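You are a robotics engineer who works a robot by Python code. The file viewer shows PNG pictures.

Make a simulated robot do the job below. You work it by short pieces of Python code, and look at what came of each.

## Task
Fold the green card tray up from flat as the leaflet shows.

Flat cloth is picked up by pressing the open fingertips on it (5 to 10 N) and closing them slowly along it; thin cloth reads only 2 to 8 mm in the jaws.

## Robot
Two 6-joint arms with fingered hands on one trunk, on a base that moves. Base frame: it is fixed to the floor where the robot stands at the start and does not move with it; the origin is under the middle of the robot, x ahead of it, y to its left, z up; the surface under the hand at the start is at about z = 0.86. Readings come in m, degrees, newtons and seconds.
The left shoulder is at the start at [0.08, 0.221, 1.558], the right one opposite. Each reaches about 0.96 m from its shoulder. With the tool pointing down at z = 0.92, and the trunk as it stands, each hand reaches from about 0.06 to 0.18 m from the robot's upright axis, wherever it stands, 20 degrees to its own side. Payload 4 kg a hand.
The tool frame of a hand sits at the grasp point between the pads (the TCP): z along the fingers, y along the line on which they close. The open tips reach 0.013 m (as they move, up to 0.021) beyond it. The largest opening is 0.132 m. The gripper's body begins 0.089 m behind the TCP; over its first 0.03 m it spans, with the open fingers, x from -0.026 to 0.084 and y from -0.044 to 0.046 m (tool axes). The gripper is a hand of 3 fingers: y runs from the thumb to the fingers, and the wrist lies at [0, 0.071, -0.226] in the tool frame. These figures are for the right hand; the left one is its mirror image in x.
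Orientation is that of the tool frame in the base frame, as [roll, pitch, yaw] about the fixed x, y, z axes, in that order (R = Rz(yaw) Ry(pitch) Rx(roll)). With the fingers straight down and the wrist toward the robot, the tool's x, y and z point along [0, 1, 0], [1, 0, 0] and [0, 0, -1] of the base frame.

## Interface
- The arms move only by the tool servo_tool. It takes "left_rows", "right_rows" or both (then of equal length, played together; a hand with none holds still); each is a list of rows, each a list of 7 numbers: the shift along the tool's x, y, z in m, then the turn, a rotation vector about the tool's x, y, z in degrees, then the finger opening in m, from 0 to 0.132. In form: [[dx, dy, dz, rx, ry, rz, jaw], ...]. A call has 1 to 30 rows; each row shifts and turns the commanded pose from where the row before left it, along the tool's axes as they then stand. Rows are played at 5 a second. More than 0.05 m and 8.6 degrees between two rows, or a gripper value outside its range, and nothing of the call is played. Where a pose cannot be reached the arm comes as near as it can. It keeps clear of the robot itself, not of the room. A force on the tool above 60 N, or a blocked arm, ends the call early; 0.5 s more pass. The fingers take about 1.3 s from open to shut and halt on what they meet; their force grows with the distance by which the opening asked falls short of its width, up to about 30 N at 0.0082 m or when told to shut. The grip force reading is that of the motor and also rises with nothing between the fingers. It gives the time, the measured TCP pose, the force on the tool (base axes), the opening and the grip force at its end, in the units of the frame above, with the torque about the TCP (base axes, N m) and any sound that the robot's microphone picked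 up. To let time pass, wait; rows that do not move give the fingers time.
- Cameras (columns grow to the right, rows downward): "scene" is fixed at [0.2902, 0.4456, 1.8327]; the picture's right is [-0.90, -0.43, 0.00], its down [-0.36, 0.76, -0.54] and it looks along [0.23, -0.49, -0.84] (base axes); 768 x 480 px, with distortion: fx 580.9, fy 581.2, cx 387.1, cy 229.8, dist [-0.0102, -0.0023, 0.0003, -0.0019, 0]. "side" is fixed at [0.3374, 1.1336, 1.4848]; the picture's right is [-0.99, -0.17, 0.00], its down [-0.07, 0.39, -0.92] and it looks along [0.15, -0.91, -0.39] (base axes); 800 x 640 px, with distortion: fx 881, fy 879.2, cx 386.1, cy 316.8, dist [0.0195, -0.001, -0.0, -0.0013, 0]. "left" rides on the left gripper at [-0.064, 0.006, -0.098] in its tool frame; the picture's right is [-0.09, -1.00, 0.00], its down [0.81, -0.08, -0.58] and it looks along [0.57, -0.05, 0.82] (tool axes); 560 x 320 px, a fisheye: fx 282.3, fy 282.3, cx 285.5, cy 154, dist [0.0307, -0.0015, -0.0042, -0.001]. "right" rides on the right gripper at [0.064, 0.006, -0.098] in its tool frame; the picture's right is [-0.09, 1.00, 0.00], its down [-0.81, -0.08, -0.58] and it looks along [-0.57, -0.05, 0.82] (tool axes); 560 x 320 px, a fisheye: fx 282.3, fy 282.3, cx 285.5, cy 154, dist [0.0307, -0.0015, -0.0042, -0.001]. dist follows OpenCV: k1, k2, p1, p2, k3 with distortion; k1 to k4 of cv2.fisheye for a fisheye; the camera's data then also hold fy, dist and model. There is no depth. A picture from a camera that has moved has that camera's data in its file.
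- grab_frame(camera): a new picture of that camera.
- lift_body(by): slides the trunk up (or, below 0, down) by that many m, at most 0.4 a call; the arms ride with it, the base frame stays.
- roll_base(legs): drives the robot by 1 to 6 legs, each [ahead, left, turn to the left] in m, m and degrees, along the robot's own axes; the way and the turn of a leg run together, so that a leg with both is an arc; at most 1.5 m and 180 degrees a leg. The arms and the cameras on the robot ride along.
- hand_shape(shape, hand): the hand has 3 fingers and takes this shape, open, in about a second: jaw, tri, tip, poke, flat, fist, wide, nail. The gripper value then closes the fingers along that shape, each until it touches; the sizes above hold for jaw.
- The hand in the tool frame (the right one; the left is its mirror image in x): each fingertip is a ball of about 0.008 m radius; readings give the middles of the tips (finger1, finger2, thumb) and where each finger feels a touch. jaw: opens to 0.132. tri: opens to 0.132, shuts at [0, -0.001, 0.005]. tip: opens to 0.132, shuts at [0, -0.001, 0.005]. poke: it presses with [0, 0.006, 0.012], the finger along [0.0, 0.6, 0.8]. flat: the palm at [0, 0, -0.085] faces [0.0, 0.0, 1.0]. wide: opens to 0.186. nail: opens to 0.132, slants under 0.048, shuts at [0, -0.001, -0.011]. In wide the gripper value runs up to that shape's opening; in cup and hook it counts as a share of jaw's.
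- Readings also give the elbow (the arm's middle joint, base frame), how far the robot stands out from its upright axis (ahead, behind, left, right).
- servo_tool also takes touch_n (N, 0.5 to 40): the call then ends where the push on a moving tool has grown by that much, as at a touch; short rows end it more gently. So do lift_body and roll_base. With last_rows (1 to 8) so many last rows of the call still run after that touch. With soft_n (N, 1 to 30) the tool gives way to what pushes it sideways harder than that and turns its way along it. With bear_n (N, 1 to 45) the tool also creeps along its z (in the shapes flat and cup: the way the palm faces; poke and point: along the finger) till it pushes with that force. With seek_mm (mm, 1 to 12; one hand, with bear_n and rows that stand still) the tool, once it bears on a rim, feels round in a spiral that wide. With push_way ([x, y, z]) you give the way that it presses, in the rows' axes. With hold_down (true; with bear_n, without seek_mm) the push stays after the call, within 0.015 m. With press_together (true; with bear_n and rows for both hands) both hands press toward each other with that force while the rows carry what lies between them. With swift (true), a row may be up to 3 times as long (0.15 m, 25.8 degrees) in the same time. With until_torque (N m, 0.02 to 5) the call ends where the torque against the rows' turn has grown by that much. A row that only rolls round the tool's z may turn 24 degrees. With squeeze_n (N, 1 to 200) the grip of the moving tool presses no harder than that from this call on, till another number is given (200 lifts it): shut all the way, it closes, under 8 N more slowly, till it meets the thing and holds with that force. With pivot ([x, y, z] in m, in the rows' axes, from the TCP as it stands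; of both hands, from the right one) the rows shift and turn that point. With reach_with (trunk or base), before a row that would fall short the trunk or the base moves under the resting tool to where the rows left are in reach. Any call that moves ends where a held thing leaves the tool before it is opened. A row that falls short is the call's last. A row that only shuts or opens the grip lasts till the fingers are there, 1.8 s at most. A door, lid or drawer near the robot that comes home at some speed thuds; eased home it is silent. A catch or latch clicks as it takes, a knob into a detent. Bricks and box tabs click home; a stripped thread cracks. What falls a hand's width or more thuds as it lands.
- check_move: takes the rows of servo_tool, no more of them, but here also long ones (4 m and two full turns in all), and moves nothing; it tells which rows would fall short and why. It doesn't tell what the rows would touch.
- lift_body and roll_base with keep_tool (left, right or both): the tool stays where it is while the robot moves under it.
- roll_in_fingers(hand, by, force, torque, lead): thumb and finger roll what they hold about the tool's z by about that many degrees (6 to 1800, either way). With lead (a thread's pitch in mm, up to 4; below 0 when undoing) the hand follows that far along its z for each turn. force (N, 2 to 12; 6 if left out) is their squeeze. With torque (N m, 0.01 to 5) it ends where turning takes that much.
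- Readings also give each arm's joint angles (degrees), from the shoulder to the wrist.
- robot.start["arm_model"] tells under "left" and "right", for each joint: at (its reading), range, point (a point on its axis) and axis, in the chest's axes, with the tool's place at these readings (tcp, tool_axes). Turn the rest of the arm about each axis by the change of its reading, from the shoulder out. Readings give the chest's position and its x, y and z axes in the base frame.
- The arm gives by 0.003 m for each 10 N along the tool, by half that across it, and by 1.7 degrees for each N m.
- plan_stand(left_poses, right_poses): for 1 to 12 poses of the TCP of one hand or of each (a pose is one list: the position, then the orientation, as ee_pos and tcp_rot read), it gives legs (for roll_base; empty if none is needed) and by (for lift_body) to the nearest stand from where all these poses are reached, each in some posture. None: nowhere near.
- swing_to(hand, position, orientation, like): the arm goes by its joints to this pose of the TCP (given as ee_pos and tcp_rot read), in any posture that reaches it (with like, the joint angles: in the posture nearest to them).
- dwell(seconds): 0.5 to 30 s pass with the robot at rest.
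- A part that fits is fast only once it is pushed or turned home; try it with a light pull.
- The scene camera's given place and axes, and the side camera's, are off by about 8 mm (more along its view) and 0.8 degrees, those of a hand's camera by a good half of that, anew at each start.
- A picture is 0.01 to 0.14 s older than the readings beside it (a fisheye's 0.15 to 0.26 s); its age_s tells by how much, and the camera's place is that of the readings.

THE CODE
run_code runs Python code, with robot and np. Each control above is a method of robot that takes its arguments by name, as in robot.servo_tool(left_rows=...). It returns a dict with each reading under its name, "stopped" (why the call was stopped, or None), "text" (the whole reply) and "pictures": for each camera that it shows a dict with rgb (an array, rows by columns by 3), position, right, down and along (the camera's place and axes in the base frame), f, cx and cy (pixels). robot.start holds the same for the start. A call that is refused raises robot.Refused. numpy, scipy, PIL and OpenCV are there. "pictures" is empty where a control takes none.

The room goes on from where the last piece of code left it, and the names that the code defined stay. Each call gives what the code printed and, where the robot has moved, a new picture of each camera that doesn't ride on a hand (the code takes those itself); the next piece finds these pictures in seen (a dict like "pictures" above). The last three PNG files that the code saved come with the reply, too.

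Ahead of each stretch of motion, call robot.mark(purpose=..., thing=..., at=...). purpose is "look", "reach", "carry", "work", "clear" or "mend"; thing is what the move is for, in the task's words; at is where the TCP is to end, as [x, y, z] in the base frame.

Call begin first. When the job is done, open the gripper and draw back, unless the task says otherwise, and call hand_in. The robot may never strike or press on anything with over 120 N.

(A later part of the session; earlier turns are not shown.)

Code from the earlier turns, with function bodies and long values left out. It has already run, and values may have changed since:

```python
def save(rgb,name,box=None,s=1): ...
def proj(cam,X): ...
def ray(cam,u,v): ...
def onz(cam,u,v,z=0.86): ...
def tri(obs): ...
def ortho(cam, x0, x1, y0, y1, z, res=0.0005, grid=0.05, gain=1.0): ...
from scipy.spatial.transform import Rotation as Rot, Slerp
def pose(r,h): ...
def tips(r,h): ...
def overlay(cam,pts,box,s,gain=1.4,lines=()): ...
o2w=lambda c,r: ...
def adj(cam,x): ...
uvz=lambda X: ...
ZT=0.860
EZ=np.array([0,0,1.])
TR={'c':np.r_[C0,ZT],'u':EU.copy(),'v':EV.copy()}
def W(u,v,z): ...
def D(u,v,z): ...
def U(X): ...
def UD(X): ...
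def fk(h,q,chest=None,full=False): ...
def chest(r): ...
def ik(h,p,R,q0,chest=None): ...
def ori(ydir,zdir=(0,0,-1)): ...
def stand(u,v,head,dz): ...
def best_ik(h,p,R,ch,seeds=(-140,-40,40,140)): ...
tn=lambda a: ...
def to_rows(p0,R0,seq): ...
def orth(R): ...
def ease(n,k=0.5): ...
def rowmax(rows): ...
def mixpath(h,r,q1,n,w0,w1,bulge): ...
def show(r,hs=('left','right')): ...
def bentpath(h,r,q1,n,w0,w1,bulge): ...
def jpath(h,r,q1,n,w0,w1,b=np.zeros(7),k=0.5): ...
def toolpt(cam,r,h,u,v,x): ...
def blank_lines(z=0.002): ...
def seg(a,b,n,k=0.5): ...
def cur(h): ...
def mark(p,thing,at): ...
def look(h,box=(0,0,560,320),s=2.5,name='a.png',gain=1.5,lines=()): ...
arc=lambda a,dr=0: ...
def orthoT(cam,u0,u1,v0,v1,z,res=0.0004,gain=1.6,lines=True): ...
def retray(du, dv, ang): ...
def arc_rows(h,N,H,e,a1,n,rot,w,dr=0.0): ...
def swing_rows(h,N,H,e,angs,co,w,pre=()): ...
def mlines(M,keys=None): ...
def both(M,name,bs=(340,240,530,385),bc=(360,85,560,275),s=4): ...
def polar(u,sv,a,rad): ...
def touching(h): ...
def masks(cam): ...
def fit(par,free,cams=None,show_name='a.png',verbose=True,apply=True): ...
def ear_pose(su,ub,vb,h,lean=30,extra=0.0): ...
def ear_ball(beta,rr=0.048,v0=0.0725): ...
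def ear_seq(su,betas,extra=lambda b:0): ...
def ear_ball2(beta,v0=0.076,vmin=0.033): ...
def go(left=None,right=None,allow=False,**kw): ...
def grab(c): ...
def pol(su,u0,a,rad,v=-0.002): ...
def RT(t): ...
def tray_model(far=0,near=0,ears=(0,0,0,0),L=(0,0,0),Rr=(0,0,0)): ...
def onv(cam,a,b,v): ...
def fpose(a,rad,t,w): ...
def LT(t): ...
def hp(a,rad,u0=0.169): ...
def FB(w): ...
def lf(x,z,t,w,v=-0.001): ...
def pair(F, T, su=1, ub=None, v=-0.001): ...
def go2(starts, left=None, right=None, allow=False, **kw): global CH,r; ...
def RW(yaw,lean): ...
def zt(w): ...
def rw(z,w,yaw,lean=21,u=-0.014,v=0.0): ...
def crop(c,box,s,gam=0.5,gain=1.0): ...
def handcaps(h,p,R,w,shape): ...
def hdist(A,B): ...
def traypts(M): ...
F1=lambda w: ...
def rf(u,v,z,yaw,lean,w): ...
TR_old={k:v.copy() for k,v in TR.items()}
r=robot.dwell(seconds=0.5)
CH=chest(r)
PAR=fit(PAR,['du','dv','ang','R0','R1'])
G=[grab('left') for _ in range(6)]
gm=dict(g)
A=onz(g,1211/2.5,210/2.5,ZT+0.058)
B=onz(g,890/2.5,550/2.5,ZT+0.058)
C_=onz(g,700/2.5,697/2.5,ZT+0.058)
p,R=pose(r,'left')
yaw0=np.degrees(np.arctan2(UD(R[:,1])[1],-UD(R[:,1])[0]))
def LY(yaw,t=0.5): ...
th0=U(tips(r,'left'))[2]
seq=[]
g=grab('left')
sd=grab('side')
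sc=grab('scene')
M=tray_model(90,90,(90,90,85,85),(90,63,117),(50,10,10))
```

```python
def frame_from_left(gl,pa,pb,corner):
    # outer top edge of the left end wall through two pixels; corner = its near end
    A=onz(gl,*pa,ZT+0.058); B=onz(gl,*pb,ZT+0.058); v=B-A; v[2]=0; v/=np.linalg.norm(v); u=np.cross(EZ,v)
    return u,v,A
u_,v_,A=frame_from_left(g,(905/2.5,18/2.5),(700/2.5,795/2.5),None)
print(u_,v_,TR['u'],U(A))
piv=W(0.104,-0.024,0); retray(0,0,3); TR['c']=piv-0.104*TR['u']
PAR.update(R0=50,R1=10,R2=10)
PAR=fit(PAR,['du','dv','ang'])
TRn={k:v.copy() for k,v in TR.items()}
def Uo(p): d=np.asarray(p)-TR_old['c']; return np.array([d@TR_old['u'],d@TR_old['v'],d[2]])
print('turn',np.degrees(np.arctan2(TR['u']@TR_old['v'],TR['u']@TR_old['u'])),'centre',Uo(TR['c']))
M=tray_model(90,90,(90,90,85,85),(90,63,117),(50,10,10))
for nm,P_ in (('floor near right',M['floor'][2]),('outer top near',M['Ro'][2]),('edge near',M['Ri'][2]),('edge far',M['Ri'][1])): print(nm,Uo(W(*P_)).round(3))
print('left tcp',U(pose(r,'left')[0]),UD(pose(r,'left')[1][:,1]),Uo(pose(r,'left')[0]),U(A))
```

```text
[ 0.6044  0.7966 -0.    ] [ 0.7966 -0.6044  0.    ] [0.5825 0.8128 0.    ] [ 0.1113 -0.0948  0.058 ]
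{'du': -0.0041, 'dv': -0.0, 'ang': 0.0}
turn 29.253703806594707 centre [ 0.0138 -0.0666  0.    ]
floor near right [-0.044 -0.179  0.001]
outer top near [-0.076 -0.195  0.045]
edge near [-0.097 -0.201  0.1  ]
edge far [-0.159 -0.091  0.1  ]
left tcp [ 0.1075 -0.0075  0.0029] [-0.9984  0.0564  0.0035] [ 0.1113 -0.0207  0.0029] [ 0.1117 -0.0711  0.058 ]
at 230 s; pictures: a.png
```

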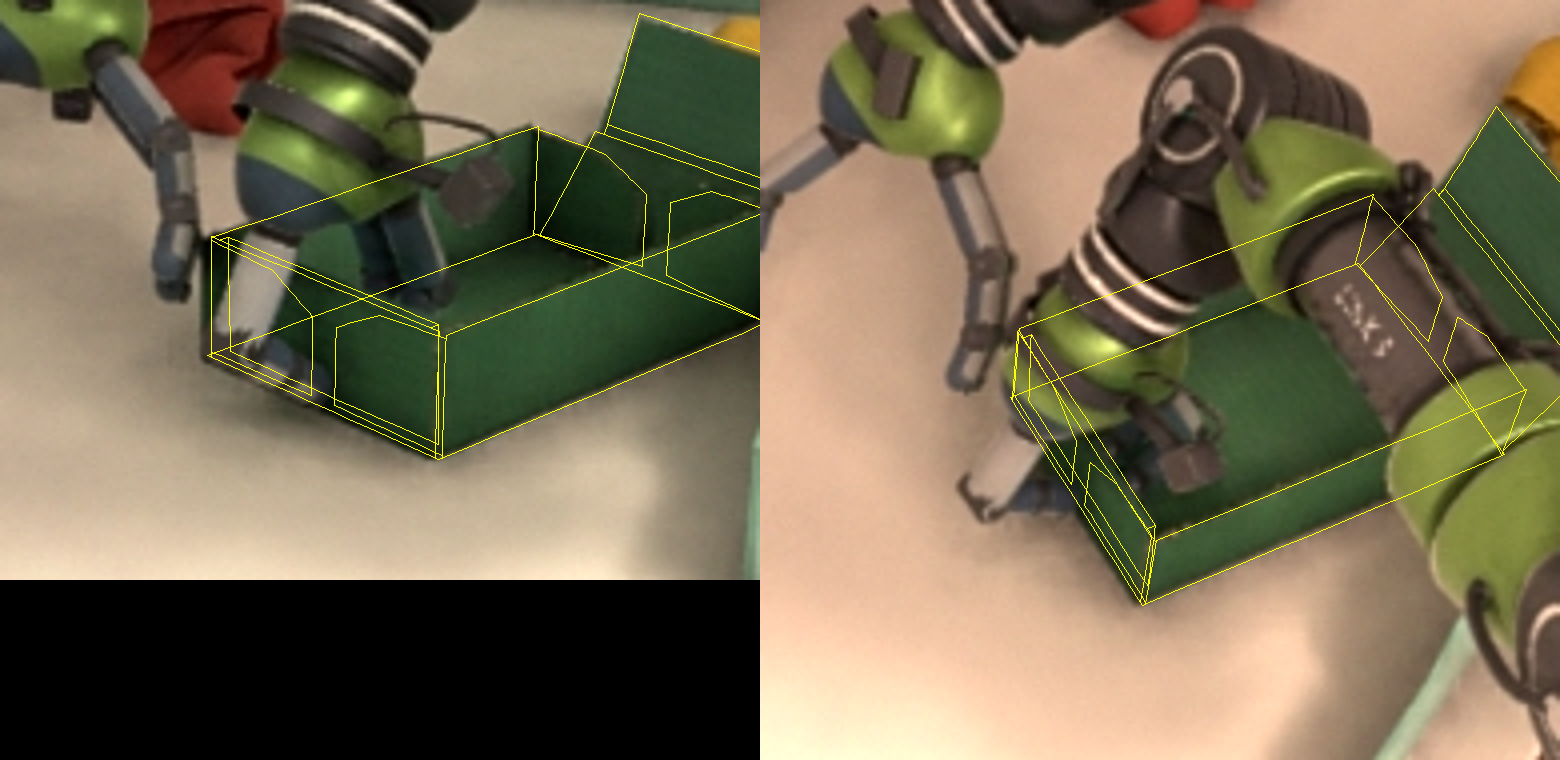

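```python
st=robot.start['pictures']
save(np.vstack([np.hstack([crop(st['scene'],(480,60,630,320),2.6,0.7,1.2),crop(sc,(480,60,630,320),2.6,0.7,1.2),crop(st['side'],(480,200,590,400),3.38,0.7,1.2)[:676],crop(sd,(480,200,590,400),3.38,0.7,1.2)[:676]])]),'a.png')
def setframe(turn,pu,pv):
    # tray frame turned by `turn` from the old one, with the left wall's middle (u=0.104) at old (pu,pv)
    TR.update({k:v.copy() for k,v in TR_old.items()}); piv=W(pu,pv,0); retray(0,0,turn); TR['c']=piv-0.104*TR['u']
def RY(t,yaw,roll=0):
    n=np.cross(TR['v'],-TR['u'])*-1
    R=RT(t); Rz=Rot.from_rotvec(EZ*np.radians(yaw)).as_matrix(); R=Rz@R
    return Rot.from_rotvec(TR['u']*np.radians(roll)).as_matrix()@R
print(UD(RY(40,20)[:,2]),UD(RY(40,0,10)[:,2]))
THJ=np.array([0,-0.009,0.004])
for turn in (8,16):
    setframe(turn,0.10,-0.005)
    RL=LT(5); pL=W(0.1035,-0.004,0.003); LHc=handcaps('left',pL,RL,0.006,'nail')
    TPc=traypts(tray_model(90,90,(90,90,85,85),(90,63,117),(50,10,10)))
    print('turn',turn,'left',np.round(best_ik('left',pL,RL,CH,seeds=(-70,))[0]))
    for t in (35,45,55):
        for yaw in (-40,-25,25,40):
            R=RY(t,yaw); 
            if UD(R[:,2])[1]>0: continue
            p=W(0.1035,0.042,0.0685)-R@THJ; A_h=handcaps('right',p,R,0.0,'wide')
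            msk=np.ones(len(A_h),bool); msk[30:33]=False
            q,e_=best_ik('right',p,R,CH,seeds=(60,140))
            print(' ',t,yaw,hdist(A_h,LHc),hdist(A_h[msk],TPc)[:2],np.round(q),e_,U(p+R@np.array([0.012,0.008,0.005])).round(3),U(p+R@np.array([-0.012,0.008,0.005])).round(3))
TR.update({k:v.copy() for k,v in TRn.items()})
```

```text
[ 0.604  -0.2198 -0.766 ] [ 0.6428 -0.133  -0.7544]
turn 8 left [-28.  22.   0.  58. -32. -95. -64.]
  35 25 (-0.0035, np.int64(7), np.int64(10)) (-0.0073, np.int64(0)) [ -7.  46.   0.  12.  69. -92.  54.] 0.033 [0.096 0.059 0.058] [0.086 0.037 0.058]
  35 40 (-0.0043, np.int64(7), np.int64(10)) (-0.0094, np.int64(0)) [ -9.  48.   0.  12.  61. -96.  49.] 0.182 [0.101 0.06  0.058] [0.086 0.041 0.058]
  45 25 (0.0016, np.int64(7), np.int64(10)) (-0.0078, np.int64(0)) [ -5.  44.   0.  12.  75. -94.  51.] 0.142 [0.098 0.058 0.056] [0.088 0.036 0.056]
  45 40 (0.0031, np.int64(7), np.int64(10)) (-0.0102, np.int64(0)) [ -7.  46.   0.  12.  66. -97.  48.] 0.3 [0.103 0.058 0.056] [0.087 0.04  0.056]
  55 25 (0.0076, np.int64(7), np.int64(10)) (-0.01, np.int64(0)) [ -4.  42.   0.  12.  81. -95.  49.] 0.258 [0.1   0.057 0.054] [0.09  0.035 0.054]
  55 40 (0.0106, np.int64(7), np.int64(10)) (-0.0106, np.int64(0)) [ -6.  44.   0.  12.  72. -97.  47.] 0.421 [0.104 0.057 0.054] [0.089 0.039 0.054]
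turn 16 left [-29.  20.   0.  60. -33. -92. -70.]
  35 25 (-0.0035, np.int64(7), np.int64(10)) (-0.0073, np.int64(0)) [ -6.  34.   0.  34.  73. -92.  67.] 0.0 [0.096 0.059 0.058] [0.086 0.037 0.058]
  35 40 (-0.0043, np.int64(7), np.int64(10)) (-0.0094, np.int64(0)) [ -7.  46.   0.  12.  65. -95.  52.] 0.099 [0.101 0.06  0.058] [0.086 0.041 0.058]
  45 25 (0.0016, np.int64(7), np.int64(10)) (-0.0078, np.int64(0)) [ -4.  42.   0.  12.  80. -93.  52.] 0.051 [0.098 0.058 0.056] [0.088 0.036 0.056]
  45 40 (0.0031, np.int64(7), np.int64(10)) (-0.0102, np.int64(0)) [ -6.  45.   0.  12.  71. -96.  50.] 0.213 [0.103 0.058 0.056] [0.087 0.04  0.056]
  55 25 (0.0076, np.int64(7), np.int64(10)) (-0.01, np.int64(0)) [ -2.  40.   0.  12.  86. -94.  50.] 0.166 [0.1   0.057 0.054] [0.09  0.035 0.054]
  55 40 (0.0106, np.int64(7), np.int64(10)) (-0.0106, np.int64(0)) [ -4.  43.   0.  12.  76. -96.  48.] 0.331 [0.104 0.057 0.054] [0.089 0.039 0.054]
at 230 s; pictures: a.png
```

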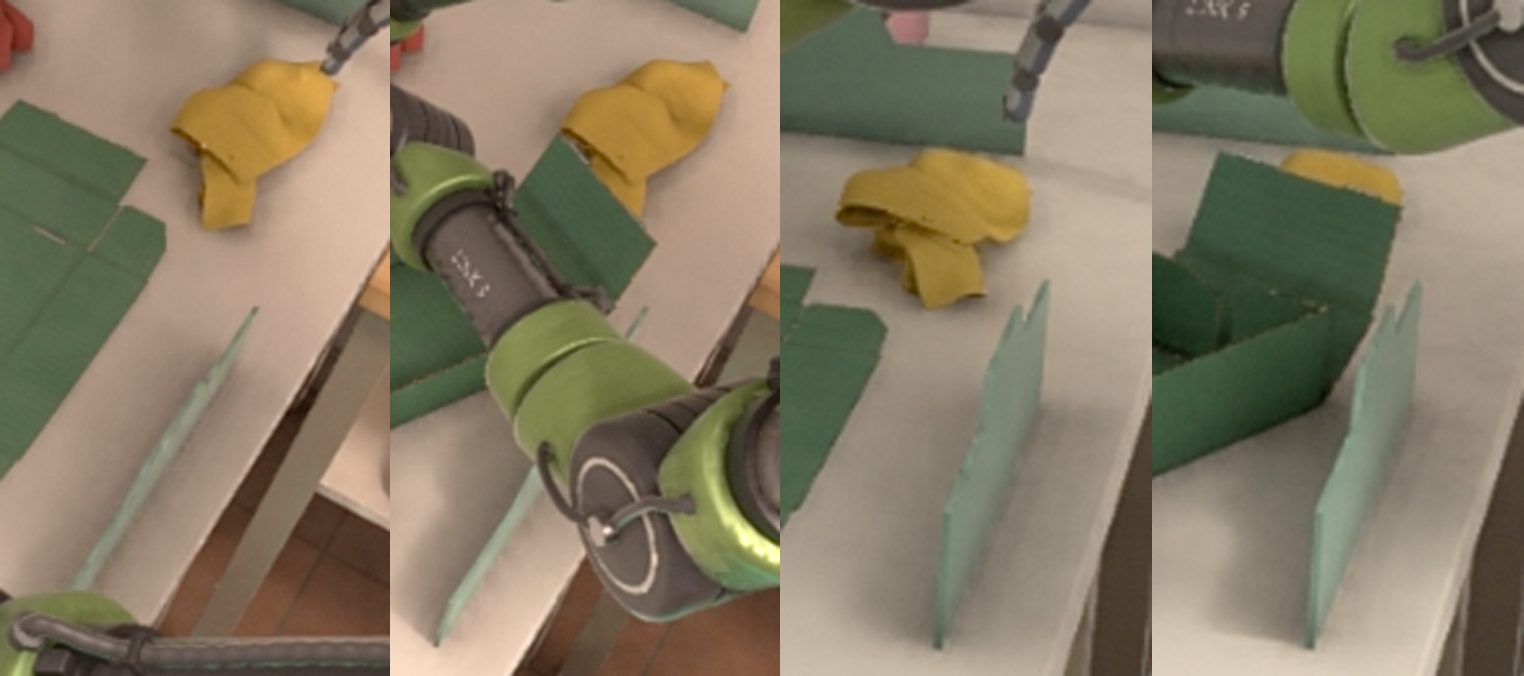

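```python
def armpts(h,q,ch):
    am=robot.start['arm_model'][h]; Rm=np.eye(3); t=np.zeros(3); P=[]
    for i in range(7):
        pt=Rm@np.array(am['point'][i])+t; P.append(pt)
        ax=Rm@np.array(am['axis'][i])
        if np.linalg.norm(ax)>0.5:
            Q=Rot.from_rotvec(ax/np.linalg.norm(ax)*np.radians(q[i]-am['at'][i])).as_matrix(); Rm=Q@Rm; t=Q@(t-pt)+pt
    return np.array([ch[0]+ch[1]@x for x in P])
def forearm(h,q,ch):
    P=armpts(h,q,ch); return np.array([[*(P[4]+(P[5]-P[4])*t),0.047] for t in np.linspace(0,1,10)])
print(armpts('right',r['right_joint angles'],CH)[3:], r['right_elbow'], pose(r,'right')[0]+pose(r,'right')[1]@np.array([0,0.071,-0.226]))
def RZ(yaw,lean,roll): return Rot.from_rotvec(TR['u']*np.radians(roll)).as_matrix()@RW(yaw,lean)
print(UD(RZ(0,30,10)[:,2]))
for turn,pu,pv in ((15,0.10,-0.005),(22,0.10,0.0)):
    setframe(turn,pu,pv)
    RL=LT(5); pL=W(0.1035,-0.004,0.003); qL=best_ik('left',pL,RL,CH,seeds=(-70,))[0]
    LHc=np.vstack([handcaps('left',pL,RL,0.006,'nail'),forearm('left',qL,CH)])
    M=tray_model(90,90,(90,90,85,85),(90,63,117),(50,10,10))
    print('turn',turn,[Uo(W(*P_)).round(3) for P_ in (M['Ro'][2],M['Ri'][2])])
    for lean in (25,32,40):
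        for roll in (0,10):
            for w in (0.15,):
                R=RZ(0,lean,roll); p=W(0.1035,0.045,0.0685-0.015)-R@F1(w); q,e_=best_ik('right',p,R,CH,seeds=(140,))
                p2=p+0.015*EZ
                print('  ',lean,roll,w,hdist(handcaps('right',p2,R,w,'wide'),LHc),hdist(forearm('right',q,CH),LHc)[0],np.round(q),e_)
TR.update({k:v.copy() for k,v in TRn.items()})
```

```text
[[ 0.3182 -0.3692  1.3057]
 [ 0.3839 -0.373   1.2103]
 [ 0.5709 -0.3837  1.0725]
 [ 0.6127 -0.341   1.036 ]] [0.3169, -0.3714, 1.3072] [ 0.5727 -0.3864  1.0715]
[ 0.5    -0.1504 -0.8529]
turn 15 [array([-0.119, -0.134,  0.045]), array([-0.141, -0.135,  0.1  ])]
   25 0 0.15 (-0.0211, np.int64(11), np.int64(11)) 0.0141 [-11.  23.   0.  55.  43. -30. 172.] 0.335
   25 10 0.15 (0.0064, np.int64(11), np.int64(11)) 0.029 [-12.  53.   0.   2.  44. -27. 172.] 0.242
   32 0 0.15 (-0.0131, np.int64(11), np.int64(11)) 0.0215 [-11.  22.   0.  55.  48. -28. 172.] 0.26
   32 10 0.15 (0.0114, np.int64(11), np.int64(11)) 0.0343 [-11.  52.   0.   2.  49. -28. 172.] 0.206
   40 0 0.15 (0.0021, np.int64(11), np.int64(11)) 0.03 [-10.  21.   0.  55.  54. -27. 172.] 0.171
   40 10 0.15 (0.0179, np.int64(3), np.int64(9)) 0.0419 [ -8.  32.   0.  35.  56. -34. 172.] 0.192
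turn 22 [array([-0.102, -0.155,  0.045]), array([-0.123, -0.158,  0.1  ])]
   25 0 0.15 (-0.0211, np.int64(11), np.int64(11)) 0.0289 [-10.  20.   0.  57.  46. -26. 172.] 0.404
   25 10 0.15 (0.0064, np.int64(11), np.int64(11)) 0.0444 [-10.  52.   0.   2.  48. -27. 172.] 0.316
   32 0 0.15 (-0.0131, np.int64(11), np.int64(11)) 0.0355 [ -9.  19.   0.  57.  51. -24. 172.] 0.324
   32 10 0.15 (0.0114, np.int64(11), np.int64(11)) 0.0498 [ -9.  51.   0.   2.  52. -27. 172.] 0.277
   40 0 0.15 (0.0021, np.int64(11), np.int64(11)) 0.0428 [ -9.  18.   0.  57.  57. -22. 172.] 0.23
   40 10 0.15 (0.0179, np.int64(3), np.int64(9)) 0.0584 [ -6.  27.   0.  41.  60. -30. 172.] 0.258
at 230 s; pictures: none, as the robot has not moved
```

```python
def RZ(yaw,lean,roll):
    R=RW(yaw,lean); a=np.radians(yaw); ax=np.cos(a)*TR['u']-np.sin(a)*TR['v']
    return Rot.from_rotvec(ax*np.radians(roll)).as_matrix()@R
res=[]
for turn,pu,pv in ((8,0.10,-0.02),(15,0.10,-0.005)):
    setframe(turn,pu,pv)
    for dz in (0,-0.08):
        ch=(CH[0]+EZ*dz,CH[1])
        RL=LT(5); pL=W(0.1035,-0.004,0.003); qL,eL=best_ik('left',pL,RL,ch,seeds=(-70,))
        LHc=np.vstack([handcaps('left',pL,RL,0.006,'nail'),forearm('left',qL,ch)])
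        print('turn',turn,'dz',dz,'left',np.round(qL),eL)
        for yaw in (turn+10,turn+22):
          for lean in (25,35):
            for roll in (0,8):
                w=0.15
                R=RZ(yaw,lean,roll); p=W(0.1035,0.045,0.0685-0.015)-R@F1(w); q,e_=ik('right',p,R,[-9,30,0,45,50,-45,160],ch)
                p2=p+0.015*EZ
                print('  ',yaw,lean,roll,hdist(handcaps('right',p2,R,w,'wide'),LHc)[0],hdist(forearm('right',q,ch),LHc)[0],np.round(q),round(e_,3))
TR.update({k:v.copy() for k,v in TRn.items()})
```

```text
turn 8 dz 0 left [-29.  19.   0.  62. -31. -97. -63.] 0.0
   18 25 0 -0.0031 -0.0241 [-17.  29.   0.  51.  32. -41. 172.] 0.061
   18 25 8 0.0139 -0.0143 [-17.  38.   0.  34.  33. -42. 172.] 0.066
   18 35 0 0.0112 -0.0082 [-15.  29.   0.  49.  43. -40. 169.] 0.0
   18 35 8 0.0128 -0.0032 [-15.  37.   0.  34.  42. -41. 170.] 0.0
   30 25 0 0.0084 -0.0285 [-19.  32.   0.  46.  36. -44. 162.] 0.0
   30 25 8 0.0106 -0.0173 [-19.  42.   0.  27.  35. -43. 162.] 0.0
   30 35 0 0.0082 -0.0067 [-15.  36.   0.  37.  52. -45. 152.] 0.0
   30 35 8 0.0096 0.0017 [-16.  48.   0.  12.  54. -40. 148.] 0.03
turn 8 dz -0.08 left [ -29.   17.    0.   78.  -33. -109.  -71.] 0.0
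   18 25 0 -0.0031 -0.0214 [-16.  27.   0.  67.  34. -53. 172.] 0.171
   18 25 8 0.0139 -0.018 [-15.  34.   0.  54.  34. -57. 172.] 0.199
   18 35 0 0.0112 -0.0002 [-13.  27.   0.  64.  43. -53. 172.] 0.107
   18 35 8 0.0128 0.0028 [-13.  34.   0.  52.  43. -56. 172.] 0.142
   30 25 0 0.0084 -0.0386 [-18.  29.   0.  65.  30. -57. 172.] 0.016
   30 25 8 0.0106 -0.0383 [-19.  36.   0.  53.  30. -60. 172.] 0.044
   30 35 0 0.0082 -0.0162 [-15.  31.   0.  60.  42. -57. 169.] 0.0
   30 35 8 0.0096 -0.0191 [-16.  37.   0.  49.  39. -59. 172.] 0.0
turn 15 dz 0 left [-29.  21.   0.  60. -33. -92. -70.] 0.0
   25 25 0 0.0037 -0.0189 [-17.  31.   0.  47.  32. -39. 172.] 0.038
   25 25 8 0.012 -0.0074 [-17.  42.   0.  27.  32. -39. 172.] 0.031
   25 35 0 0.0094 -0.0008 [-14.  32.   0.  43.  45. -39. 165.] 0.0
   25 35 8 0.0109 0.0076 [-14.  44.   0.  22.  47. -38. 163.] 0.0
   37 25 0 0.0075 -0.0204 [-18.  36.   0.  41.  38. -43. 159.] 0.0
   37 25 8 0.0089 -0.0029 [-18.  50.   0.  12.  41. -37. 154.] 0.018
   37 35 0 0.0068 0.0027 [-14.  41.   0.  27.  56. -43. 147.] 0.0
   37 35 8 0.0079 0.0039 [-15.  49.   0.  12.  54. -38. 147.] 0.077
turn 15 dz -0.08 left [ -29.   18.    0.   77.  -34. -105.  -78.] 0.0
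   25 25 0 0.0037 -0.0162 [-15.  29.   0.  63.  33. -53. 172.] 0.151
   25 25 8 0.012 -0.0125 [-15.  37.   0.  49.  33. -56. 172.] 0.174
   25 35 0 0.0094 0.0044 [-13.  29.   0.  61.  42. -52. 172.] 0.086
   25 35 8 0.0109 0.0069 [-12.  37.   0.  47.  42. -55. 172.] 0.115
   37 25 0 0.0075 -0.0335 [-18.  32.   0.  61.  30. -56. 172.] 0.0
   37 25 8 0.0089 -0.0327 [-18.  38.   0.  49.  29. -59. 172.] 0.018
   37 35 0 0.0068 -0.0094 [-14.  33.   0.  55.  43. -57. 167.] 0.0
   37 35 8 0.0079 -0.0117 [-15.  40.   0.  43.  40. -58. 169.] 0.0
at 230 s; pictures: none, as the robot has not moved
```

```python
for turn,pu,pv in ((15,0.10,-0.01),(20,0.105,0.0)):
    setframe(turn,pu,pv)
    TPc=traypts(tray_model(90,90,(90,90,85,85),(90,63,117),(50,10,10)))
    for dz in (0,-0.05):
        ch=(CH[0]+EZ*dz,CH[1])
        RL=LT(3); pL=W(0.1035,-0.004,0.003); qL,eL=best_ik('left',pL,RL,ch,seeds=(-70,))
        LHc=np.vstack([handcaps('left',pL,RL,0.006,'nail'),forearm('left',qL,ch)])
        print('turn',turn,'dz',dz,'left',np.round(qL),eL)
        for yaw in (2,10,18):
          for lean in (62,70):
                w=0.12
                R=RZ(yaw,lean,0); p=W(0.1025,0.048,0.0685-0.02)-R@F1(w); q,e_=ik('right',p,R,[-9,30,0,45,60,-45,150],ch)
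                p2=p+0.017*EZ; Ah=handcaps('right',p2,R,w,'wide')
                print('  ',yaw,lean,hdist(Ah,LHc)[0],hdist(forearm('right',q,ch),LHc)[0],'tray',hdist(Ah[5:],TPc)[:2],hdist(forearm('right',q,ch),TPc)[0],'low',round((Ah[:,2]-Ah[:,3]).min()-ZT,3),np.round(q),round(e_,3))
TR.update({k:v.copy() for k,v in TRn.items()})
```

```text
turn 15 dz 0 left [-30.  20.   0.  60. -35. -94. -69.] 0.0
   2 62 0.0169 0.062 tray (0.0126, np.int64(0)) 0.0455 low 0.051 [ -6.  19.   0.  51.  83. -30. 156.] 0.0
   2 70 0.0164 0.0818 tray (0.0103, np.int64(0)) 0.0153 low 0.033 [ -4.  22.   0.  40. 103. -36. 140.] 0.0
   10 62 0.0155 0.062 tray (0.0111, np.int64(0)) 0.0487 low 0.051 [ -5.  26.   0.  40.  87. -38. 148.] 0.0
   10 70 0.0154 0.0759 tray (0.0084, np.int64(0)) 0.0203 low 0.033 [ -3.  34.   0.  19. 107. -45. 129.] 0.0
   18 62 0.0142 0.0582 tray (0.0099, np.int64(0)) 0.0607 low 0.051 [ -5.  37.   0.  20.  93. -45. 134.] 0.0
   18 70 0.0144 0.0651 tray (0.0069, np.int64(0)) 0.0406 low 0.033 [ -4.  39.   0.  12. 104. -47. 127.] 0.082
turn 15 dz -0.05 left [ -30.   19.    0.   71.  -35. -101.  -74.] 0.0
   2 62 0.0169 0.0673 tray (0.0126, np.int64(0)) 0.0392 low 0.051 [ -5.  15.   0.  64.  70. -33. 172.] 0.024
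   2 70 0.0164 0.0868 tray (0.0103, np.int64(0)) 0.0152 low 0.033 [ -4.  16.   0.  58.  86. -35. 161.] 0.0
   10 62 0.0155 0.0657 tray (0.0111, np.int64(0)) 0.0467 low 0.051 [ -5.  20.   0.  58.  72. -40. 167.] 0.0
   10 70 0.0154 0.085 tray (0.0084, np.int64(0)) 0.0184 low 0.033 [ -3.  22.   0.  49.  88. -43. 156.] 0.0
   18 62 0.0142 0.0634 tray (0.0099, np.int64(0)) 0.0532 low 0.051 [ -5.  26.   0.  48.  76. -47. 159.] 0.0
   18 70 0.0144 0.0785 tray (0.0069, np.int64(0)) 0.0287 low 0.033 [ -3.  30.   0.  36.  90. -50. 148.] 0.0
turn 20 dz 0 left [-29.  20.   0.  60. -36. -90. -73.] 0.0
   2 62 0.0169 0.0644 tray (0.0126, np.int64(0)) 0.0455 low 0.051 [ -7.  17.   0.  53.  82. -25. 159.] 0.0
   2 70 0.0164 0.0866 tray (0.0103, np.int64(0)) 0.0153 low 0.033 [ -5.  20.   0.  44. 106. -30. 140.] 0.0
   10 62 0.0155 0.0671 tray (0.0111, np.int64(0)) 0.0487 low 0.051 [ -6.  23.   0.  44.  86. -33. 151.] 0.0
   10 70 0.0154 0.0843 tray (0.0084, np.int64(0)) 0.0203 low 0.033 [ -4.  28.   0.  29. 107. -39. 134.] 0.0
   18 62 0.0142 0.0657 tray (0.0099, np.int64(0)) 0.0579 low 0.051 [ -5.  32.   0.  29.  91. -40. 140.] 0.0
   18 70 0.0144 0.0746 tray (0.0069, np.int64(0)) 0.0388 low 0.033 [ -4.  38.   0.  12. 108. -45. 125.] 0.054
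turn 20 dz -0.05 left [-29.  19.   0.  71. -36. -98. -79.] 0.0
   2 62 0.0169 0.0739 tray (0.0126, np.int64(0)) 0.0311 low 0.051 [ -6.  14.   0.  65.  72. -28. 172.] 0.05
   2 70 0.0164 0.0895 tray (0.0103, np.int64(0)) 0.0131 low 0.033 [ -5.  14.   0.  61.  85. -29. 164.] 0.0
   10 62 0.0155 0.0704 tray (0.0111, np.int64(0)) 0.0436 low 0.051 [ -6.  19.   0.  60.  70. -36. 171.] 0.0
   10 70 0.0154 0.0912 tray (0.0084, np.int64(0)) 0.0164 low 0.033 [ -4.  20.   0.  52.  88. -38. 158.] 0.0
   18 62 0.0142 0.0703 tray (0.0099, np.int64(0)) 0.0498 low 0.051 [ -5.  24.   0.  51.  74. -42. 163.] 0.0
   18 70 0.0144 0.0877 tray (0.0069, np.int64(0)) 0.0246 low 0.033 [ -4.  27.   0.  41.  90. -45. 151.] 0.0
at 230 s; pictures: none, as the robot has not moved
```

```python
pl,Rl=pose(r,'left'); pr,Rr_=pose(r,'right')
# present tray frame tied to the left hand
uL=-Rl[:,1].copy(); uL[2]=0; uL/=np.linalg.norm(uL); turn0=np.degrees(np.arctan2(uL@TR_old['v'],uL@TR_old['u'])); print('turn now',turn0)
piv0=Uo(pl); n=10
f_=[0,0,0.06,0.22,0.45,0.68,0.86,0.96,1,1]
setframe(15,0.10,-0.012); R1=RZ(3,66,0); w1=0.12; tip1=W(0.1022,0.052,0.080)
tip0=pr+Rr_@F1(0.11); rv=Rot.from_matrix(Rr_.T@R1).as_rotvec()
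gs=[0.0,0.03,0.10,0.25,0.42,0.60,0.76,0.89,0.97,1]; lift=[0.010,0.026,0.040,0.043,0.043,0.042,0.040,0.038,0.0362,0.0351]
sl=[];sr=[]
for i in range(n):
    f=f_[i]; tu=turn0+(15-turn0)*f; pu,pv=piv0[0]+(0.10-piv0[0])*f,piv0[1]+(-0.012-piv0[1])*f
    setframe(tu,pu,pv); Rn=Rot.from_rotvec(EZ*np.radians(turn0-tu)).as_matrix()@Rl
    pn=W(0.104,0,0); pn[2]=pl[2]; sl.append((pn,Rn,0.0))
    t=tip0+(tip1-tip0)*gs[i]; t[2]=tip0[2]+lift[i]*(tip1[2]-tip0[2])/0.0351
    Rq=Rr_@Rot.from_rotvec(rv*gs[i]).as_matrix(); w=0.11 if i<3 else 0.12
    sr.append((t-Rq@F1(w),Rq,w))
    TR['c']=TR['c']+0.004*TR['v']
    Ah=handcaps('right',sr[-1][0],Rq,w,'wide'); q,e_=ik('right',sr[-1][0],Rq,[-9,30,0,45,70,-40,145],CH)
    print(i,UD(Rn[:,1]).round(2),U(t).round(3),hdist(Ah,handcaps('left',pn,Rn,0.006,'nail'))[0],hdist(Ah,traypts(tray_model(90,90,(90,90,85,85),(90,63,117),(50,10,10))))[:2],np.round(q),round(e_,3))
print(rowmax(to_rows(pr,Rr_,sr)),rowmax(to_rows(pl,Rl,sl)))
print(robot.check_move(left_rows=to_rows(pl,Rl,sl),right_rows=to_rows(pr,Rr_,sr))['text'])
```

```text
turn now 26.022485446275503
0 [-1.  0.  0.] [0.127 0.066 0.055] 0.0324 (0.0051, np.int64(0)) [-11.  39.   0.  26.  70. -43. 145.] 0.0
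1 [-1.  0.  0.] [0.126 0.066 0.071] 0.0247 (0.0118, np.int64(0)) [-10.  35.   0.  36.  64. -46. 154.] 0.0
2 [-1. -0.  0.] [0.124 0.065 0.085] 0.0201 (0.0203, np.int64(0)) [-10.  32.   0.  44.  62. -47. 159.] 0.0
3 [-1.  0.  0.] [0.12  0.062 0.088] 0.018 (0.0209, np.int64(0)) [ -9.  30.   0.  46.  64. -45. 161.] 0.0
4 [-1.  0.  0.] [0.115 0.059 0.088] 0.0159 (0.0188, np.int64(0)) [ -8.  27.   0.  50.  67. -43. 162.] 0.0
5 [-1. -0.  0.] [0.111 0.055 0.087] 0.0138 (0.016, np.int64(0)) [ -7.  24.   0.  52.  71. -40. 163.] 0.0
6 [-1. -0.  0.] [0.107 0.052 0.085] 0.0124 (0.013, np.int64(0)) [ -6.  21.   0.  54.  75. -38. 163.] 0.0
7 [-1. -0.  0.] [0.104 0.049 0.083] 0.0107 (0.0105, np.int64(0)) [ -5.  19.   0.  55.  79. -36. 162.] 0.0
8 [-1. -0.  0.] [0.103 0.048 0.081] 0.0101 (0.0085, np.int64(0)) [ -5.  18.   0.  55.  81. -34. 161.] 0.0
9 [-1. -0.  0.] [0.102 0.048 0.08 ] 0.0102 (0.0073, np.int64(0)) [ -5.  18.   0.  55.  82. -34. 161.] 0.0
(np.float64(0.0164), np.float64(5.74)) (np.float64(0.0033), np.float64(2.54))
right hand would fall short: row 2, 3, 4, 5, 6, 7, 9 (row 2: joint 3 at its end (1 is at the shoulder); short by 0.017 m and 1.0 degrees; another posture of the arm reaches the last pose; with reach_with the robot looks for a place from which the rows are in reach)
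left fingertips at the last pose, as now bent (base frame): [[0.49, -0.219, 0.875], [0.512, -0.23, 0.875], [0.509, -0.206, 0.877]]
right fingertips at the last pose, as now bent (base frame): [[0.556, -0.24, 0.94], [0.56, -0.23, 0.962], [0.676, -0.282, 0.952]]
at 230 s; pictures: scene, side
```

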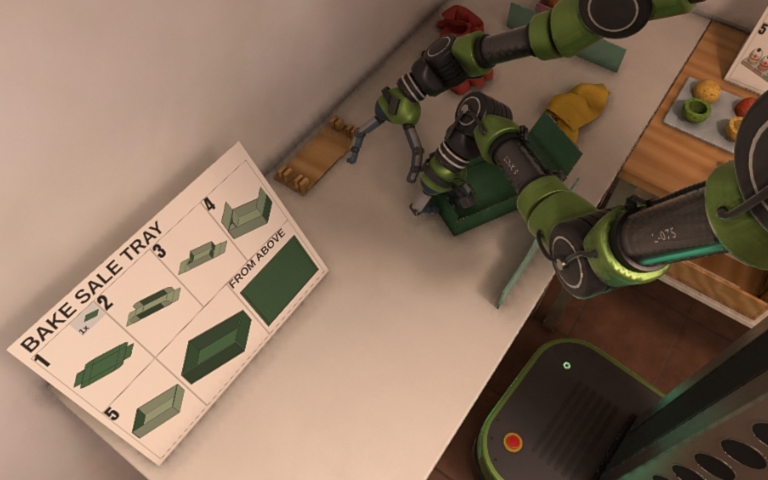

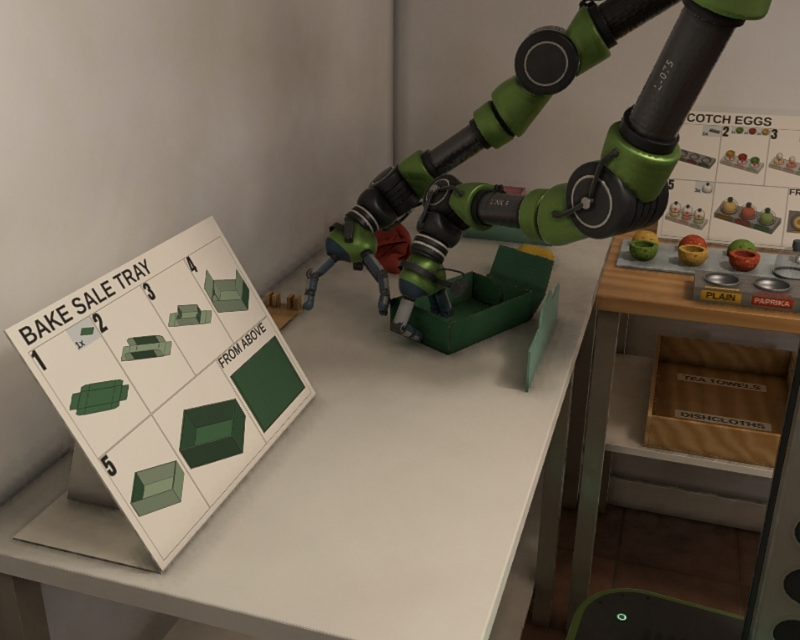

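```python
TR.update({k:v.copy() for k,v in TRn.items()})
q0=np.array(r['right_joint angles'],float); pt,Rt,_=sr[2]
q1,e_=ik('right',pt,Rt,[-10,32,0,44,62,-47,159],CH); print(q1.round(1),e_)
TPn=traypts(tray_model(90,90,(90,90,85,85),(90,63,117),(50,10,10))); LHn=handcaps('left',pl,Rl,0.006,'nail')
off=pr-fk('right',q0,CH)[0]; print('model offset',off)
for t in np.linspace(0,1,9):
    p_,R_=fk('right',q0+(q1-q0)*t,CH); p_=p_+off; Ah=handcaps('right',p_,R_,0.11,'wide')
    print(round(t,2),U(p_+R_@F1(0.11)).round(3),hdist(Ah,LHn)[0],hdist(Ah,TPn)[0],round((Ah[:,2]-Ah[:,3]).min()-ZT,3))
```

```text
[ -9.9  31.8   0.   43.9  62.  -46.7 159.3] 6.014981810801962e-15
model offset [ 0.0023 -0.0026 -0.0015]
0.0 [0.134 0.061 0.044] 0.0382 0.0087 0.034
0.12 [0.136 0.063 0.047] 0.039 0.012 0.037
0.25 [0.137 0.065 0.051] 0.0387 0.0143 0.04
0.38 [0.138 0.066 0.055] 0.0377 0.0162 0.044
0.5 [0.138 0.067 0.06 ] 0.0359 0.0174 0.049
0.62 [0.137 0.067 0.065] 0.0335 0.0187 0.054
0.75 [0.136 0.066 0.07 ] 0.0306 0.0198 0.06
0.88 [0.134 0.065 0.077] 0.0273 0.0214 0.066
1.0 [0.131 0.064 0.083] 0.0238 0.0238 0.073
at 230 s; pictures: none, as the robot has not moved
```

```python
def rpy(R): return [float(x) for x in Rot.from_matrix(R).as_euler('xyz',degrees=True)]
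mark('mend','top of the left inner wall',sr[-1][0])
r=robot.swing_to(hand='right',position=[float(x) for x in pt],orientation=rpy(Rt),like=[float(x) for x in q1]); CH=chest(r)
show(r)
assert not r['stopped'] and r['right_joint angles'][3]>25
go(left=sl[2:],right=sr[3:]+[sr[-1]],allow=True)
setframe(15,0.10,-0.012); TR['c']=TR['c']+0.004*TR['v']
show(r)
g=grab('left'); gr=grab('right'); sd=grab('side'); sc=grab('scene')
M=tray_model(90,90,(90,90,85,85),(90,63,117),(50,10,10))
save(crop(g,(0,0,560,320),2.5,0.6,1.4),'a.png'); both(M,'b.png',bs=(360,230,550,375),bc=(390,85,590,245)); save(crop(gr,(200,0,560,200),3.5,0.7,1.2),'c.png')
```

```text
t 232.1 stopped: None {'left_touch': [[-0.0108, 0.0015, -0.0121], [0.0121, 0.0032, -0.0111], [-0.0002, -0.0037, -0.0132]]}
  left nail uvz [ 0.1074 -0.0077  0.0032] y [-1.    0.06  0.  ] z [-0.   -0.01 -1.  ] F [ 0.  -0.6  1.8] w 0.0051 g 7.2 q [-30.7, 16.2, 0.0, 65.7, -39.1, -90.0, -77.6]
    tips [[0.0978, -0.0194, 0.0146], [0.0983, 0.0048, 0.014], [0.1182, -0.0087, 0.0165]]
  right wide uvz [0.1755 0.1062 0.0968] y [-0.65 -0.76 -0.  ] z [ 0.57 -0.49 -0.66] F [-0.5 -1.   0.5] w 0.1098 g 0.1 q [-10.1, 31.5, 0.0, 44.9, 61.3, -46.9, 160.4]
    tips [[0.1313, 0.0614, 0.0841], [0.1447, 0.0501, 0.1019], [0.219, 0.153, 0.0944]]
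  >> left_touch: [[-0.0116, 0.0024, -0.0131], [0.0119, 0.0033, -0.0111], [0.0002, -0.0038, -0.0117]]
t 234.1 stopped: None {'left_touch': [[-0.0116, 0.0024, -0.0131], [0.0119, 0.0033, -0.0111], [0.0002, -0.0038, -0.0117]]}
  left nail uvz [ 0.1025 -0.0032  0.0036] y [-1. -0.  0.] z [-0. -0. -1.] F [ 0.  -0.1 -0.1] w 0.0045 g 7.3 q [-30.8, 21.3, 0.0, 58.3, -36.9, -94.7, -67.7]
    tips [[0.0948, -0.0154, 0.0161], [0.0926, 0.0087, 0.0144], [0.1132, -0.0033, 0.015]]
  right wide uvz [0.1049 0.117  0.0951] y [-0.05 -1.   -0.  ] z [ 0.91 -0.05 -0.4 ] F [-0.2 -0.1 -0.2] w 0.1194 g 0.1 q [-4.7, 17.3, 0.0, 56.6, 81.8, -33.9, 161.4]
    tips [[0.1003, 0.0494, 0.0824], [0.1118, 0.0483, 0.1036], [0.1118, 0.1855, 0.0938]]
at 234 s; pictures: scene, side, a.png, b.png, c.png
```

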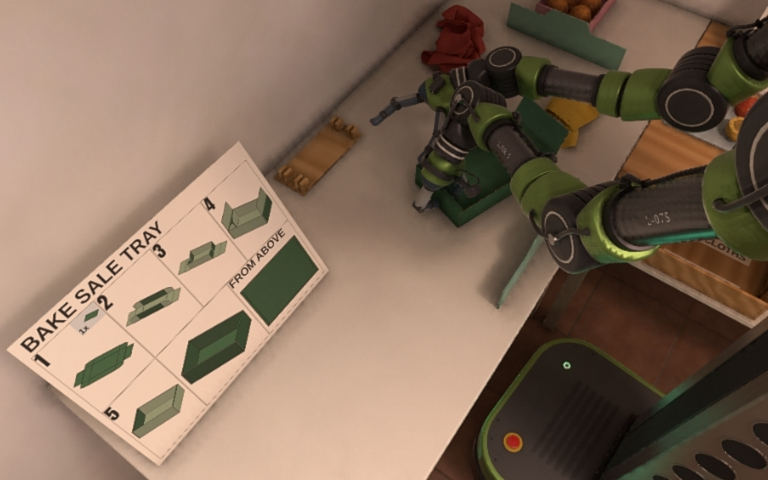

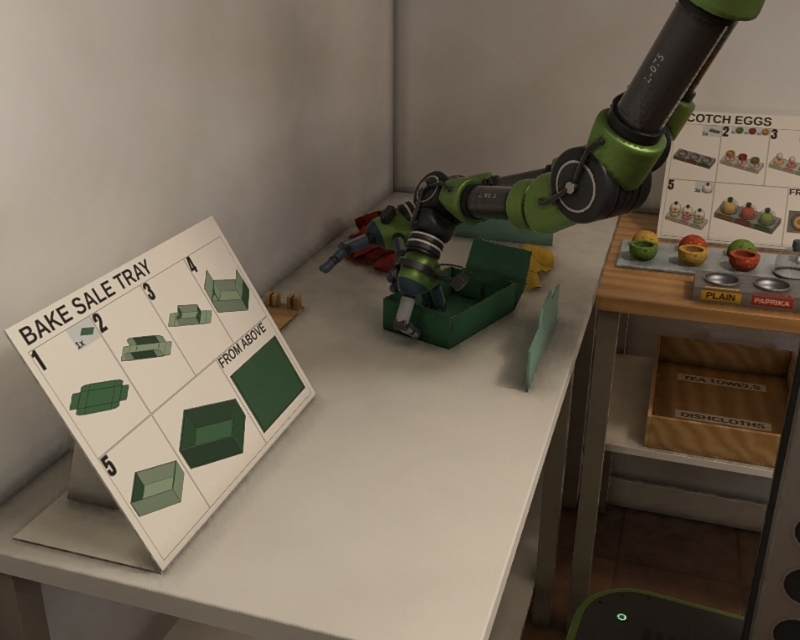

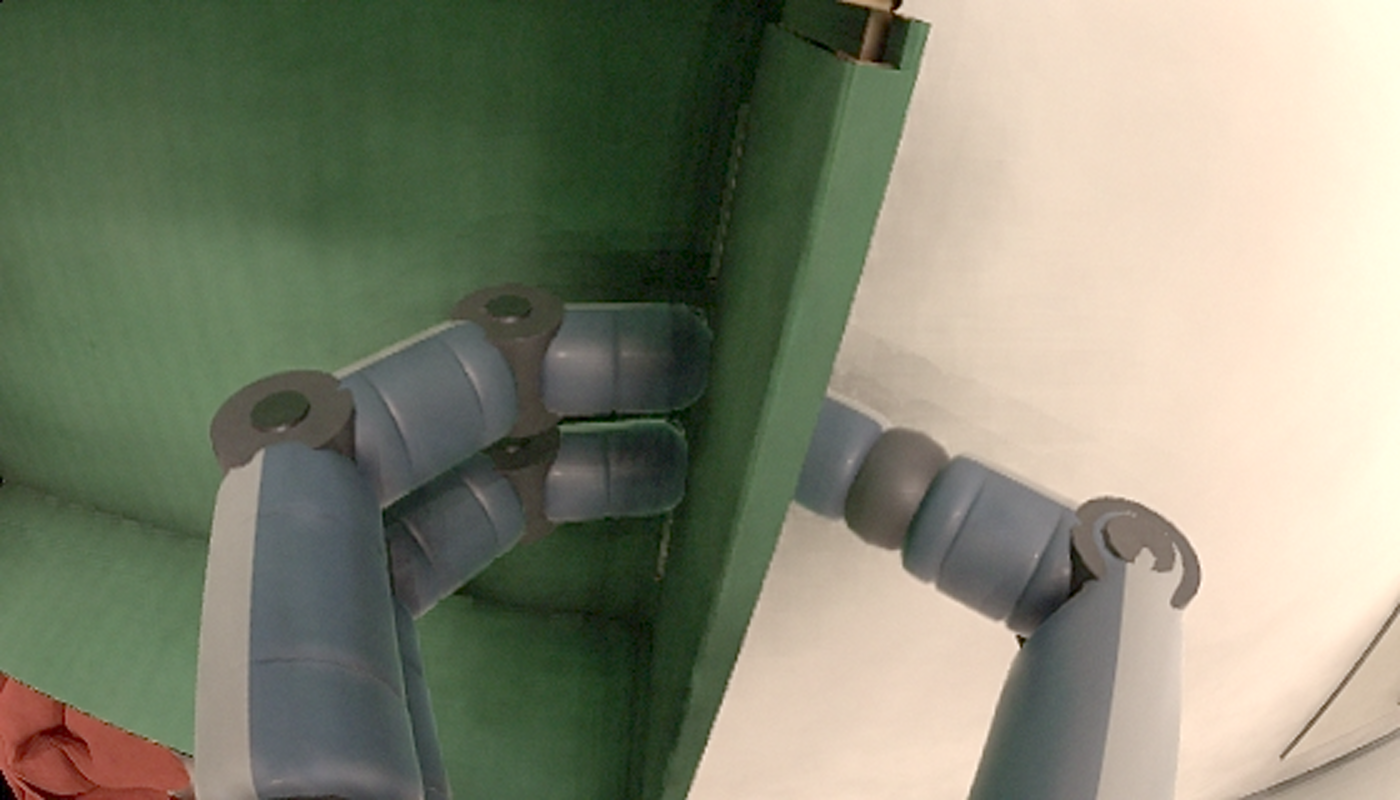

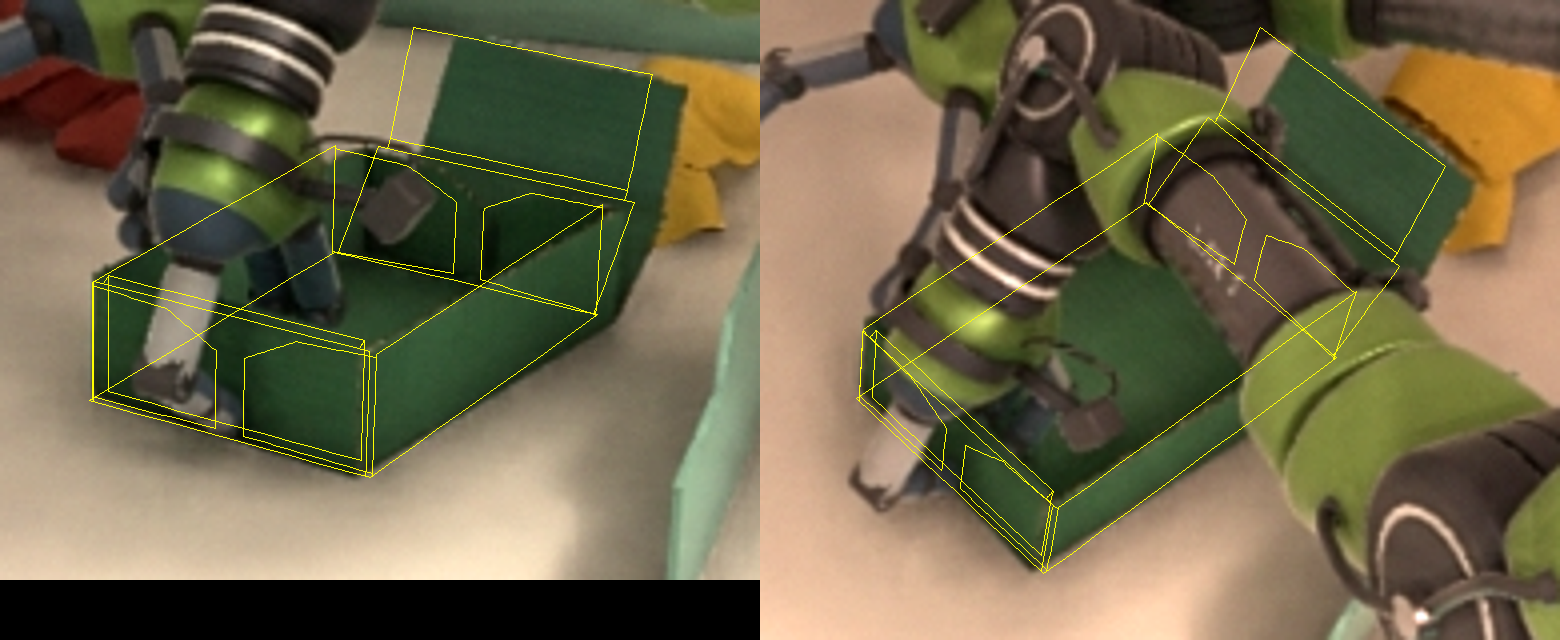

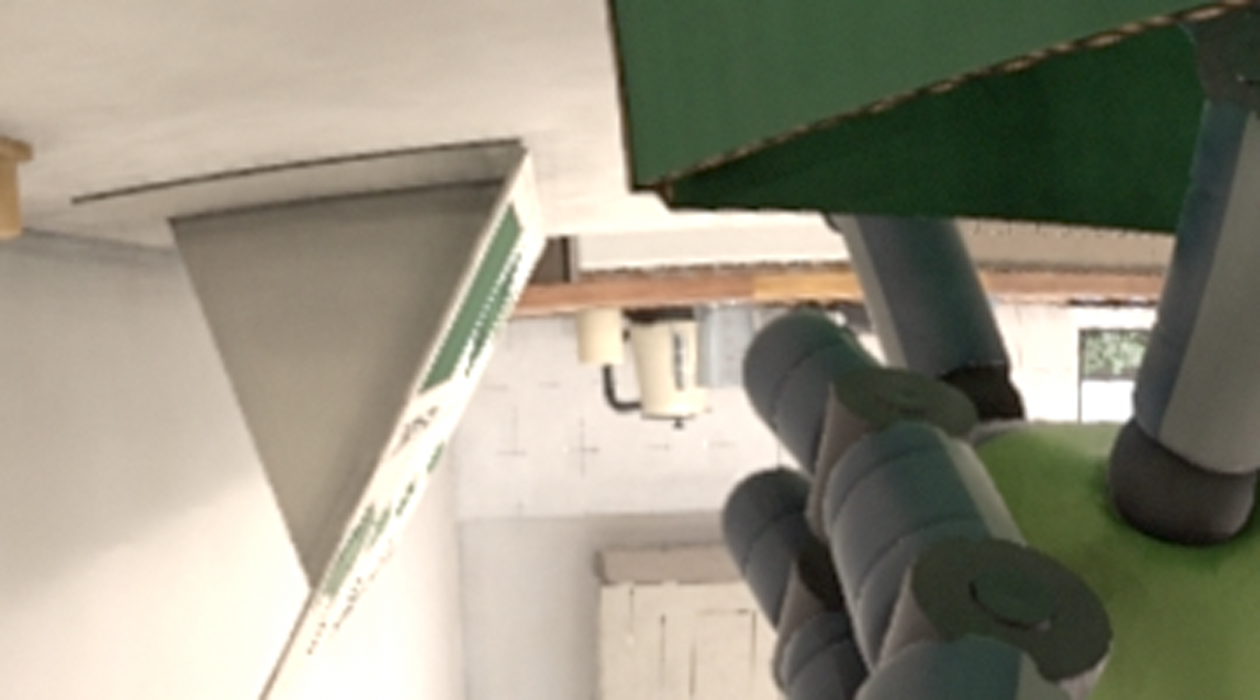

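```python
def edge_rows(c,rows,x0,x1):
    im=np.asarray(c['rgb']).astype(float); out=[]
    for y in rows:
        s=im[y-1:y+2,x0:x1,0].mean(0); d=np.diff(s); i=int(np.argmax(d)); lo,hi=max(i-2,0),min(i+3,len(d)); wv=np.clip(d[lo:hi],0,None)
        out.append((x0+0.5+float((np.arange(lo,hi)*wv).sum()/wv.sum()),y))
    return out
E=edge_rows(g,(30,70,110,140,230,260,290,312),265,385); Pp=np.array([U(onz(g,*e_,ZT+0.058)) for e_ in E]); print(Pp.round(4))
co=np.polyfit(Pp[:,1],Pp[:,0],1); print('outer top edge: slope deg',np.degrees(np.arctan(co[0])),'at v=0,0.048:',np.polyval(co,[0,0.048]))
print('inner edge near',U(onz(g,850/2.5,62/2.5,ZT+0.0605)),U(onz(g,800/2.5,262/2.5,ZT+0.0605)))
p,R=pose(r,'left'); print([U(p+R@np.array(t)).round(4) for t in r['left_touch'] if t])
# far corner of the tray seen by the right and side cameras
X,res=tri([(gr,200+638/3.5,188/3.5),(sd,360+94/4,230+276/4)]); print('far top corner',U(X),res)
sv={k:v.copy() for k,v in TR.items()}
piv=W(0.104,0,0); retray(0,0,4); TR['c']=piv-0.104*TR['u']; PAR=fit(PAR,['du','dv','ang'],show_name='a.png')
print('fit turn',np.degrees(np.arctan2(TR['u']@sv['v'],TR['u']@sv['u']))); TRf={k:v.copy() for k,v in TR.items()}; TR.update(sv)
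```

```text
[[ 0.1109 -0.0641  0.058 ]
 [ 0.1104 -0.0571  0.058 ]
 [ 0.1099 -0.0495  0.058 ]
 [ 0.1094 -0.0432  0.058 ]
 [ 0.1075 -0.0169  0.058 ]
 [ 0.1066 -0.0035  0.058 ]
 [ 0.1053  0.0148  0.058 ]
 [ 0.104   0.0336  0.058 ]]
outer top edge: slope deg -4.057483480162569 at v=0,0.048: [0.1063 0.1029]
inner edge near [ 0.1061 -0.0646  0.0605] [ 0.105  -0.0512  0.0605]
[array([ 0.1002, -0.0148,  0.0167]), array([0.0992, 0.0087, 0.0147]), array([ 0.1064, -0.003 ,  0.0153])]
far top corner [0.1053 0.067  0.0599] [array([ 1.5, -0.8]), array([-0.4, -0.2])]
{'du': -0.0025, 'dv': 0.002, 'ang': 0.7}
fit turn 4.73498558724759
at 234 s; pictures: a.png
```

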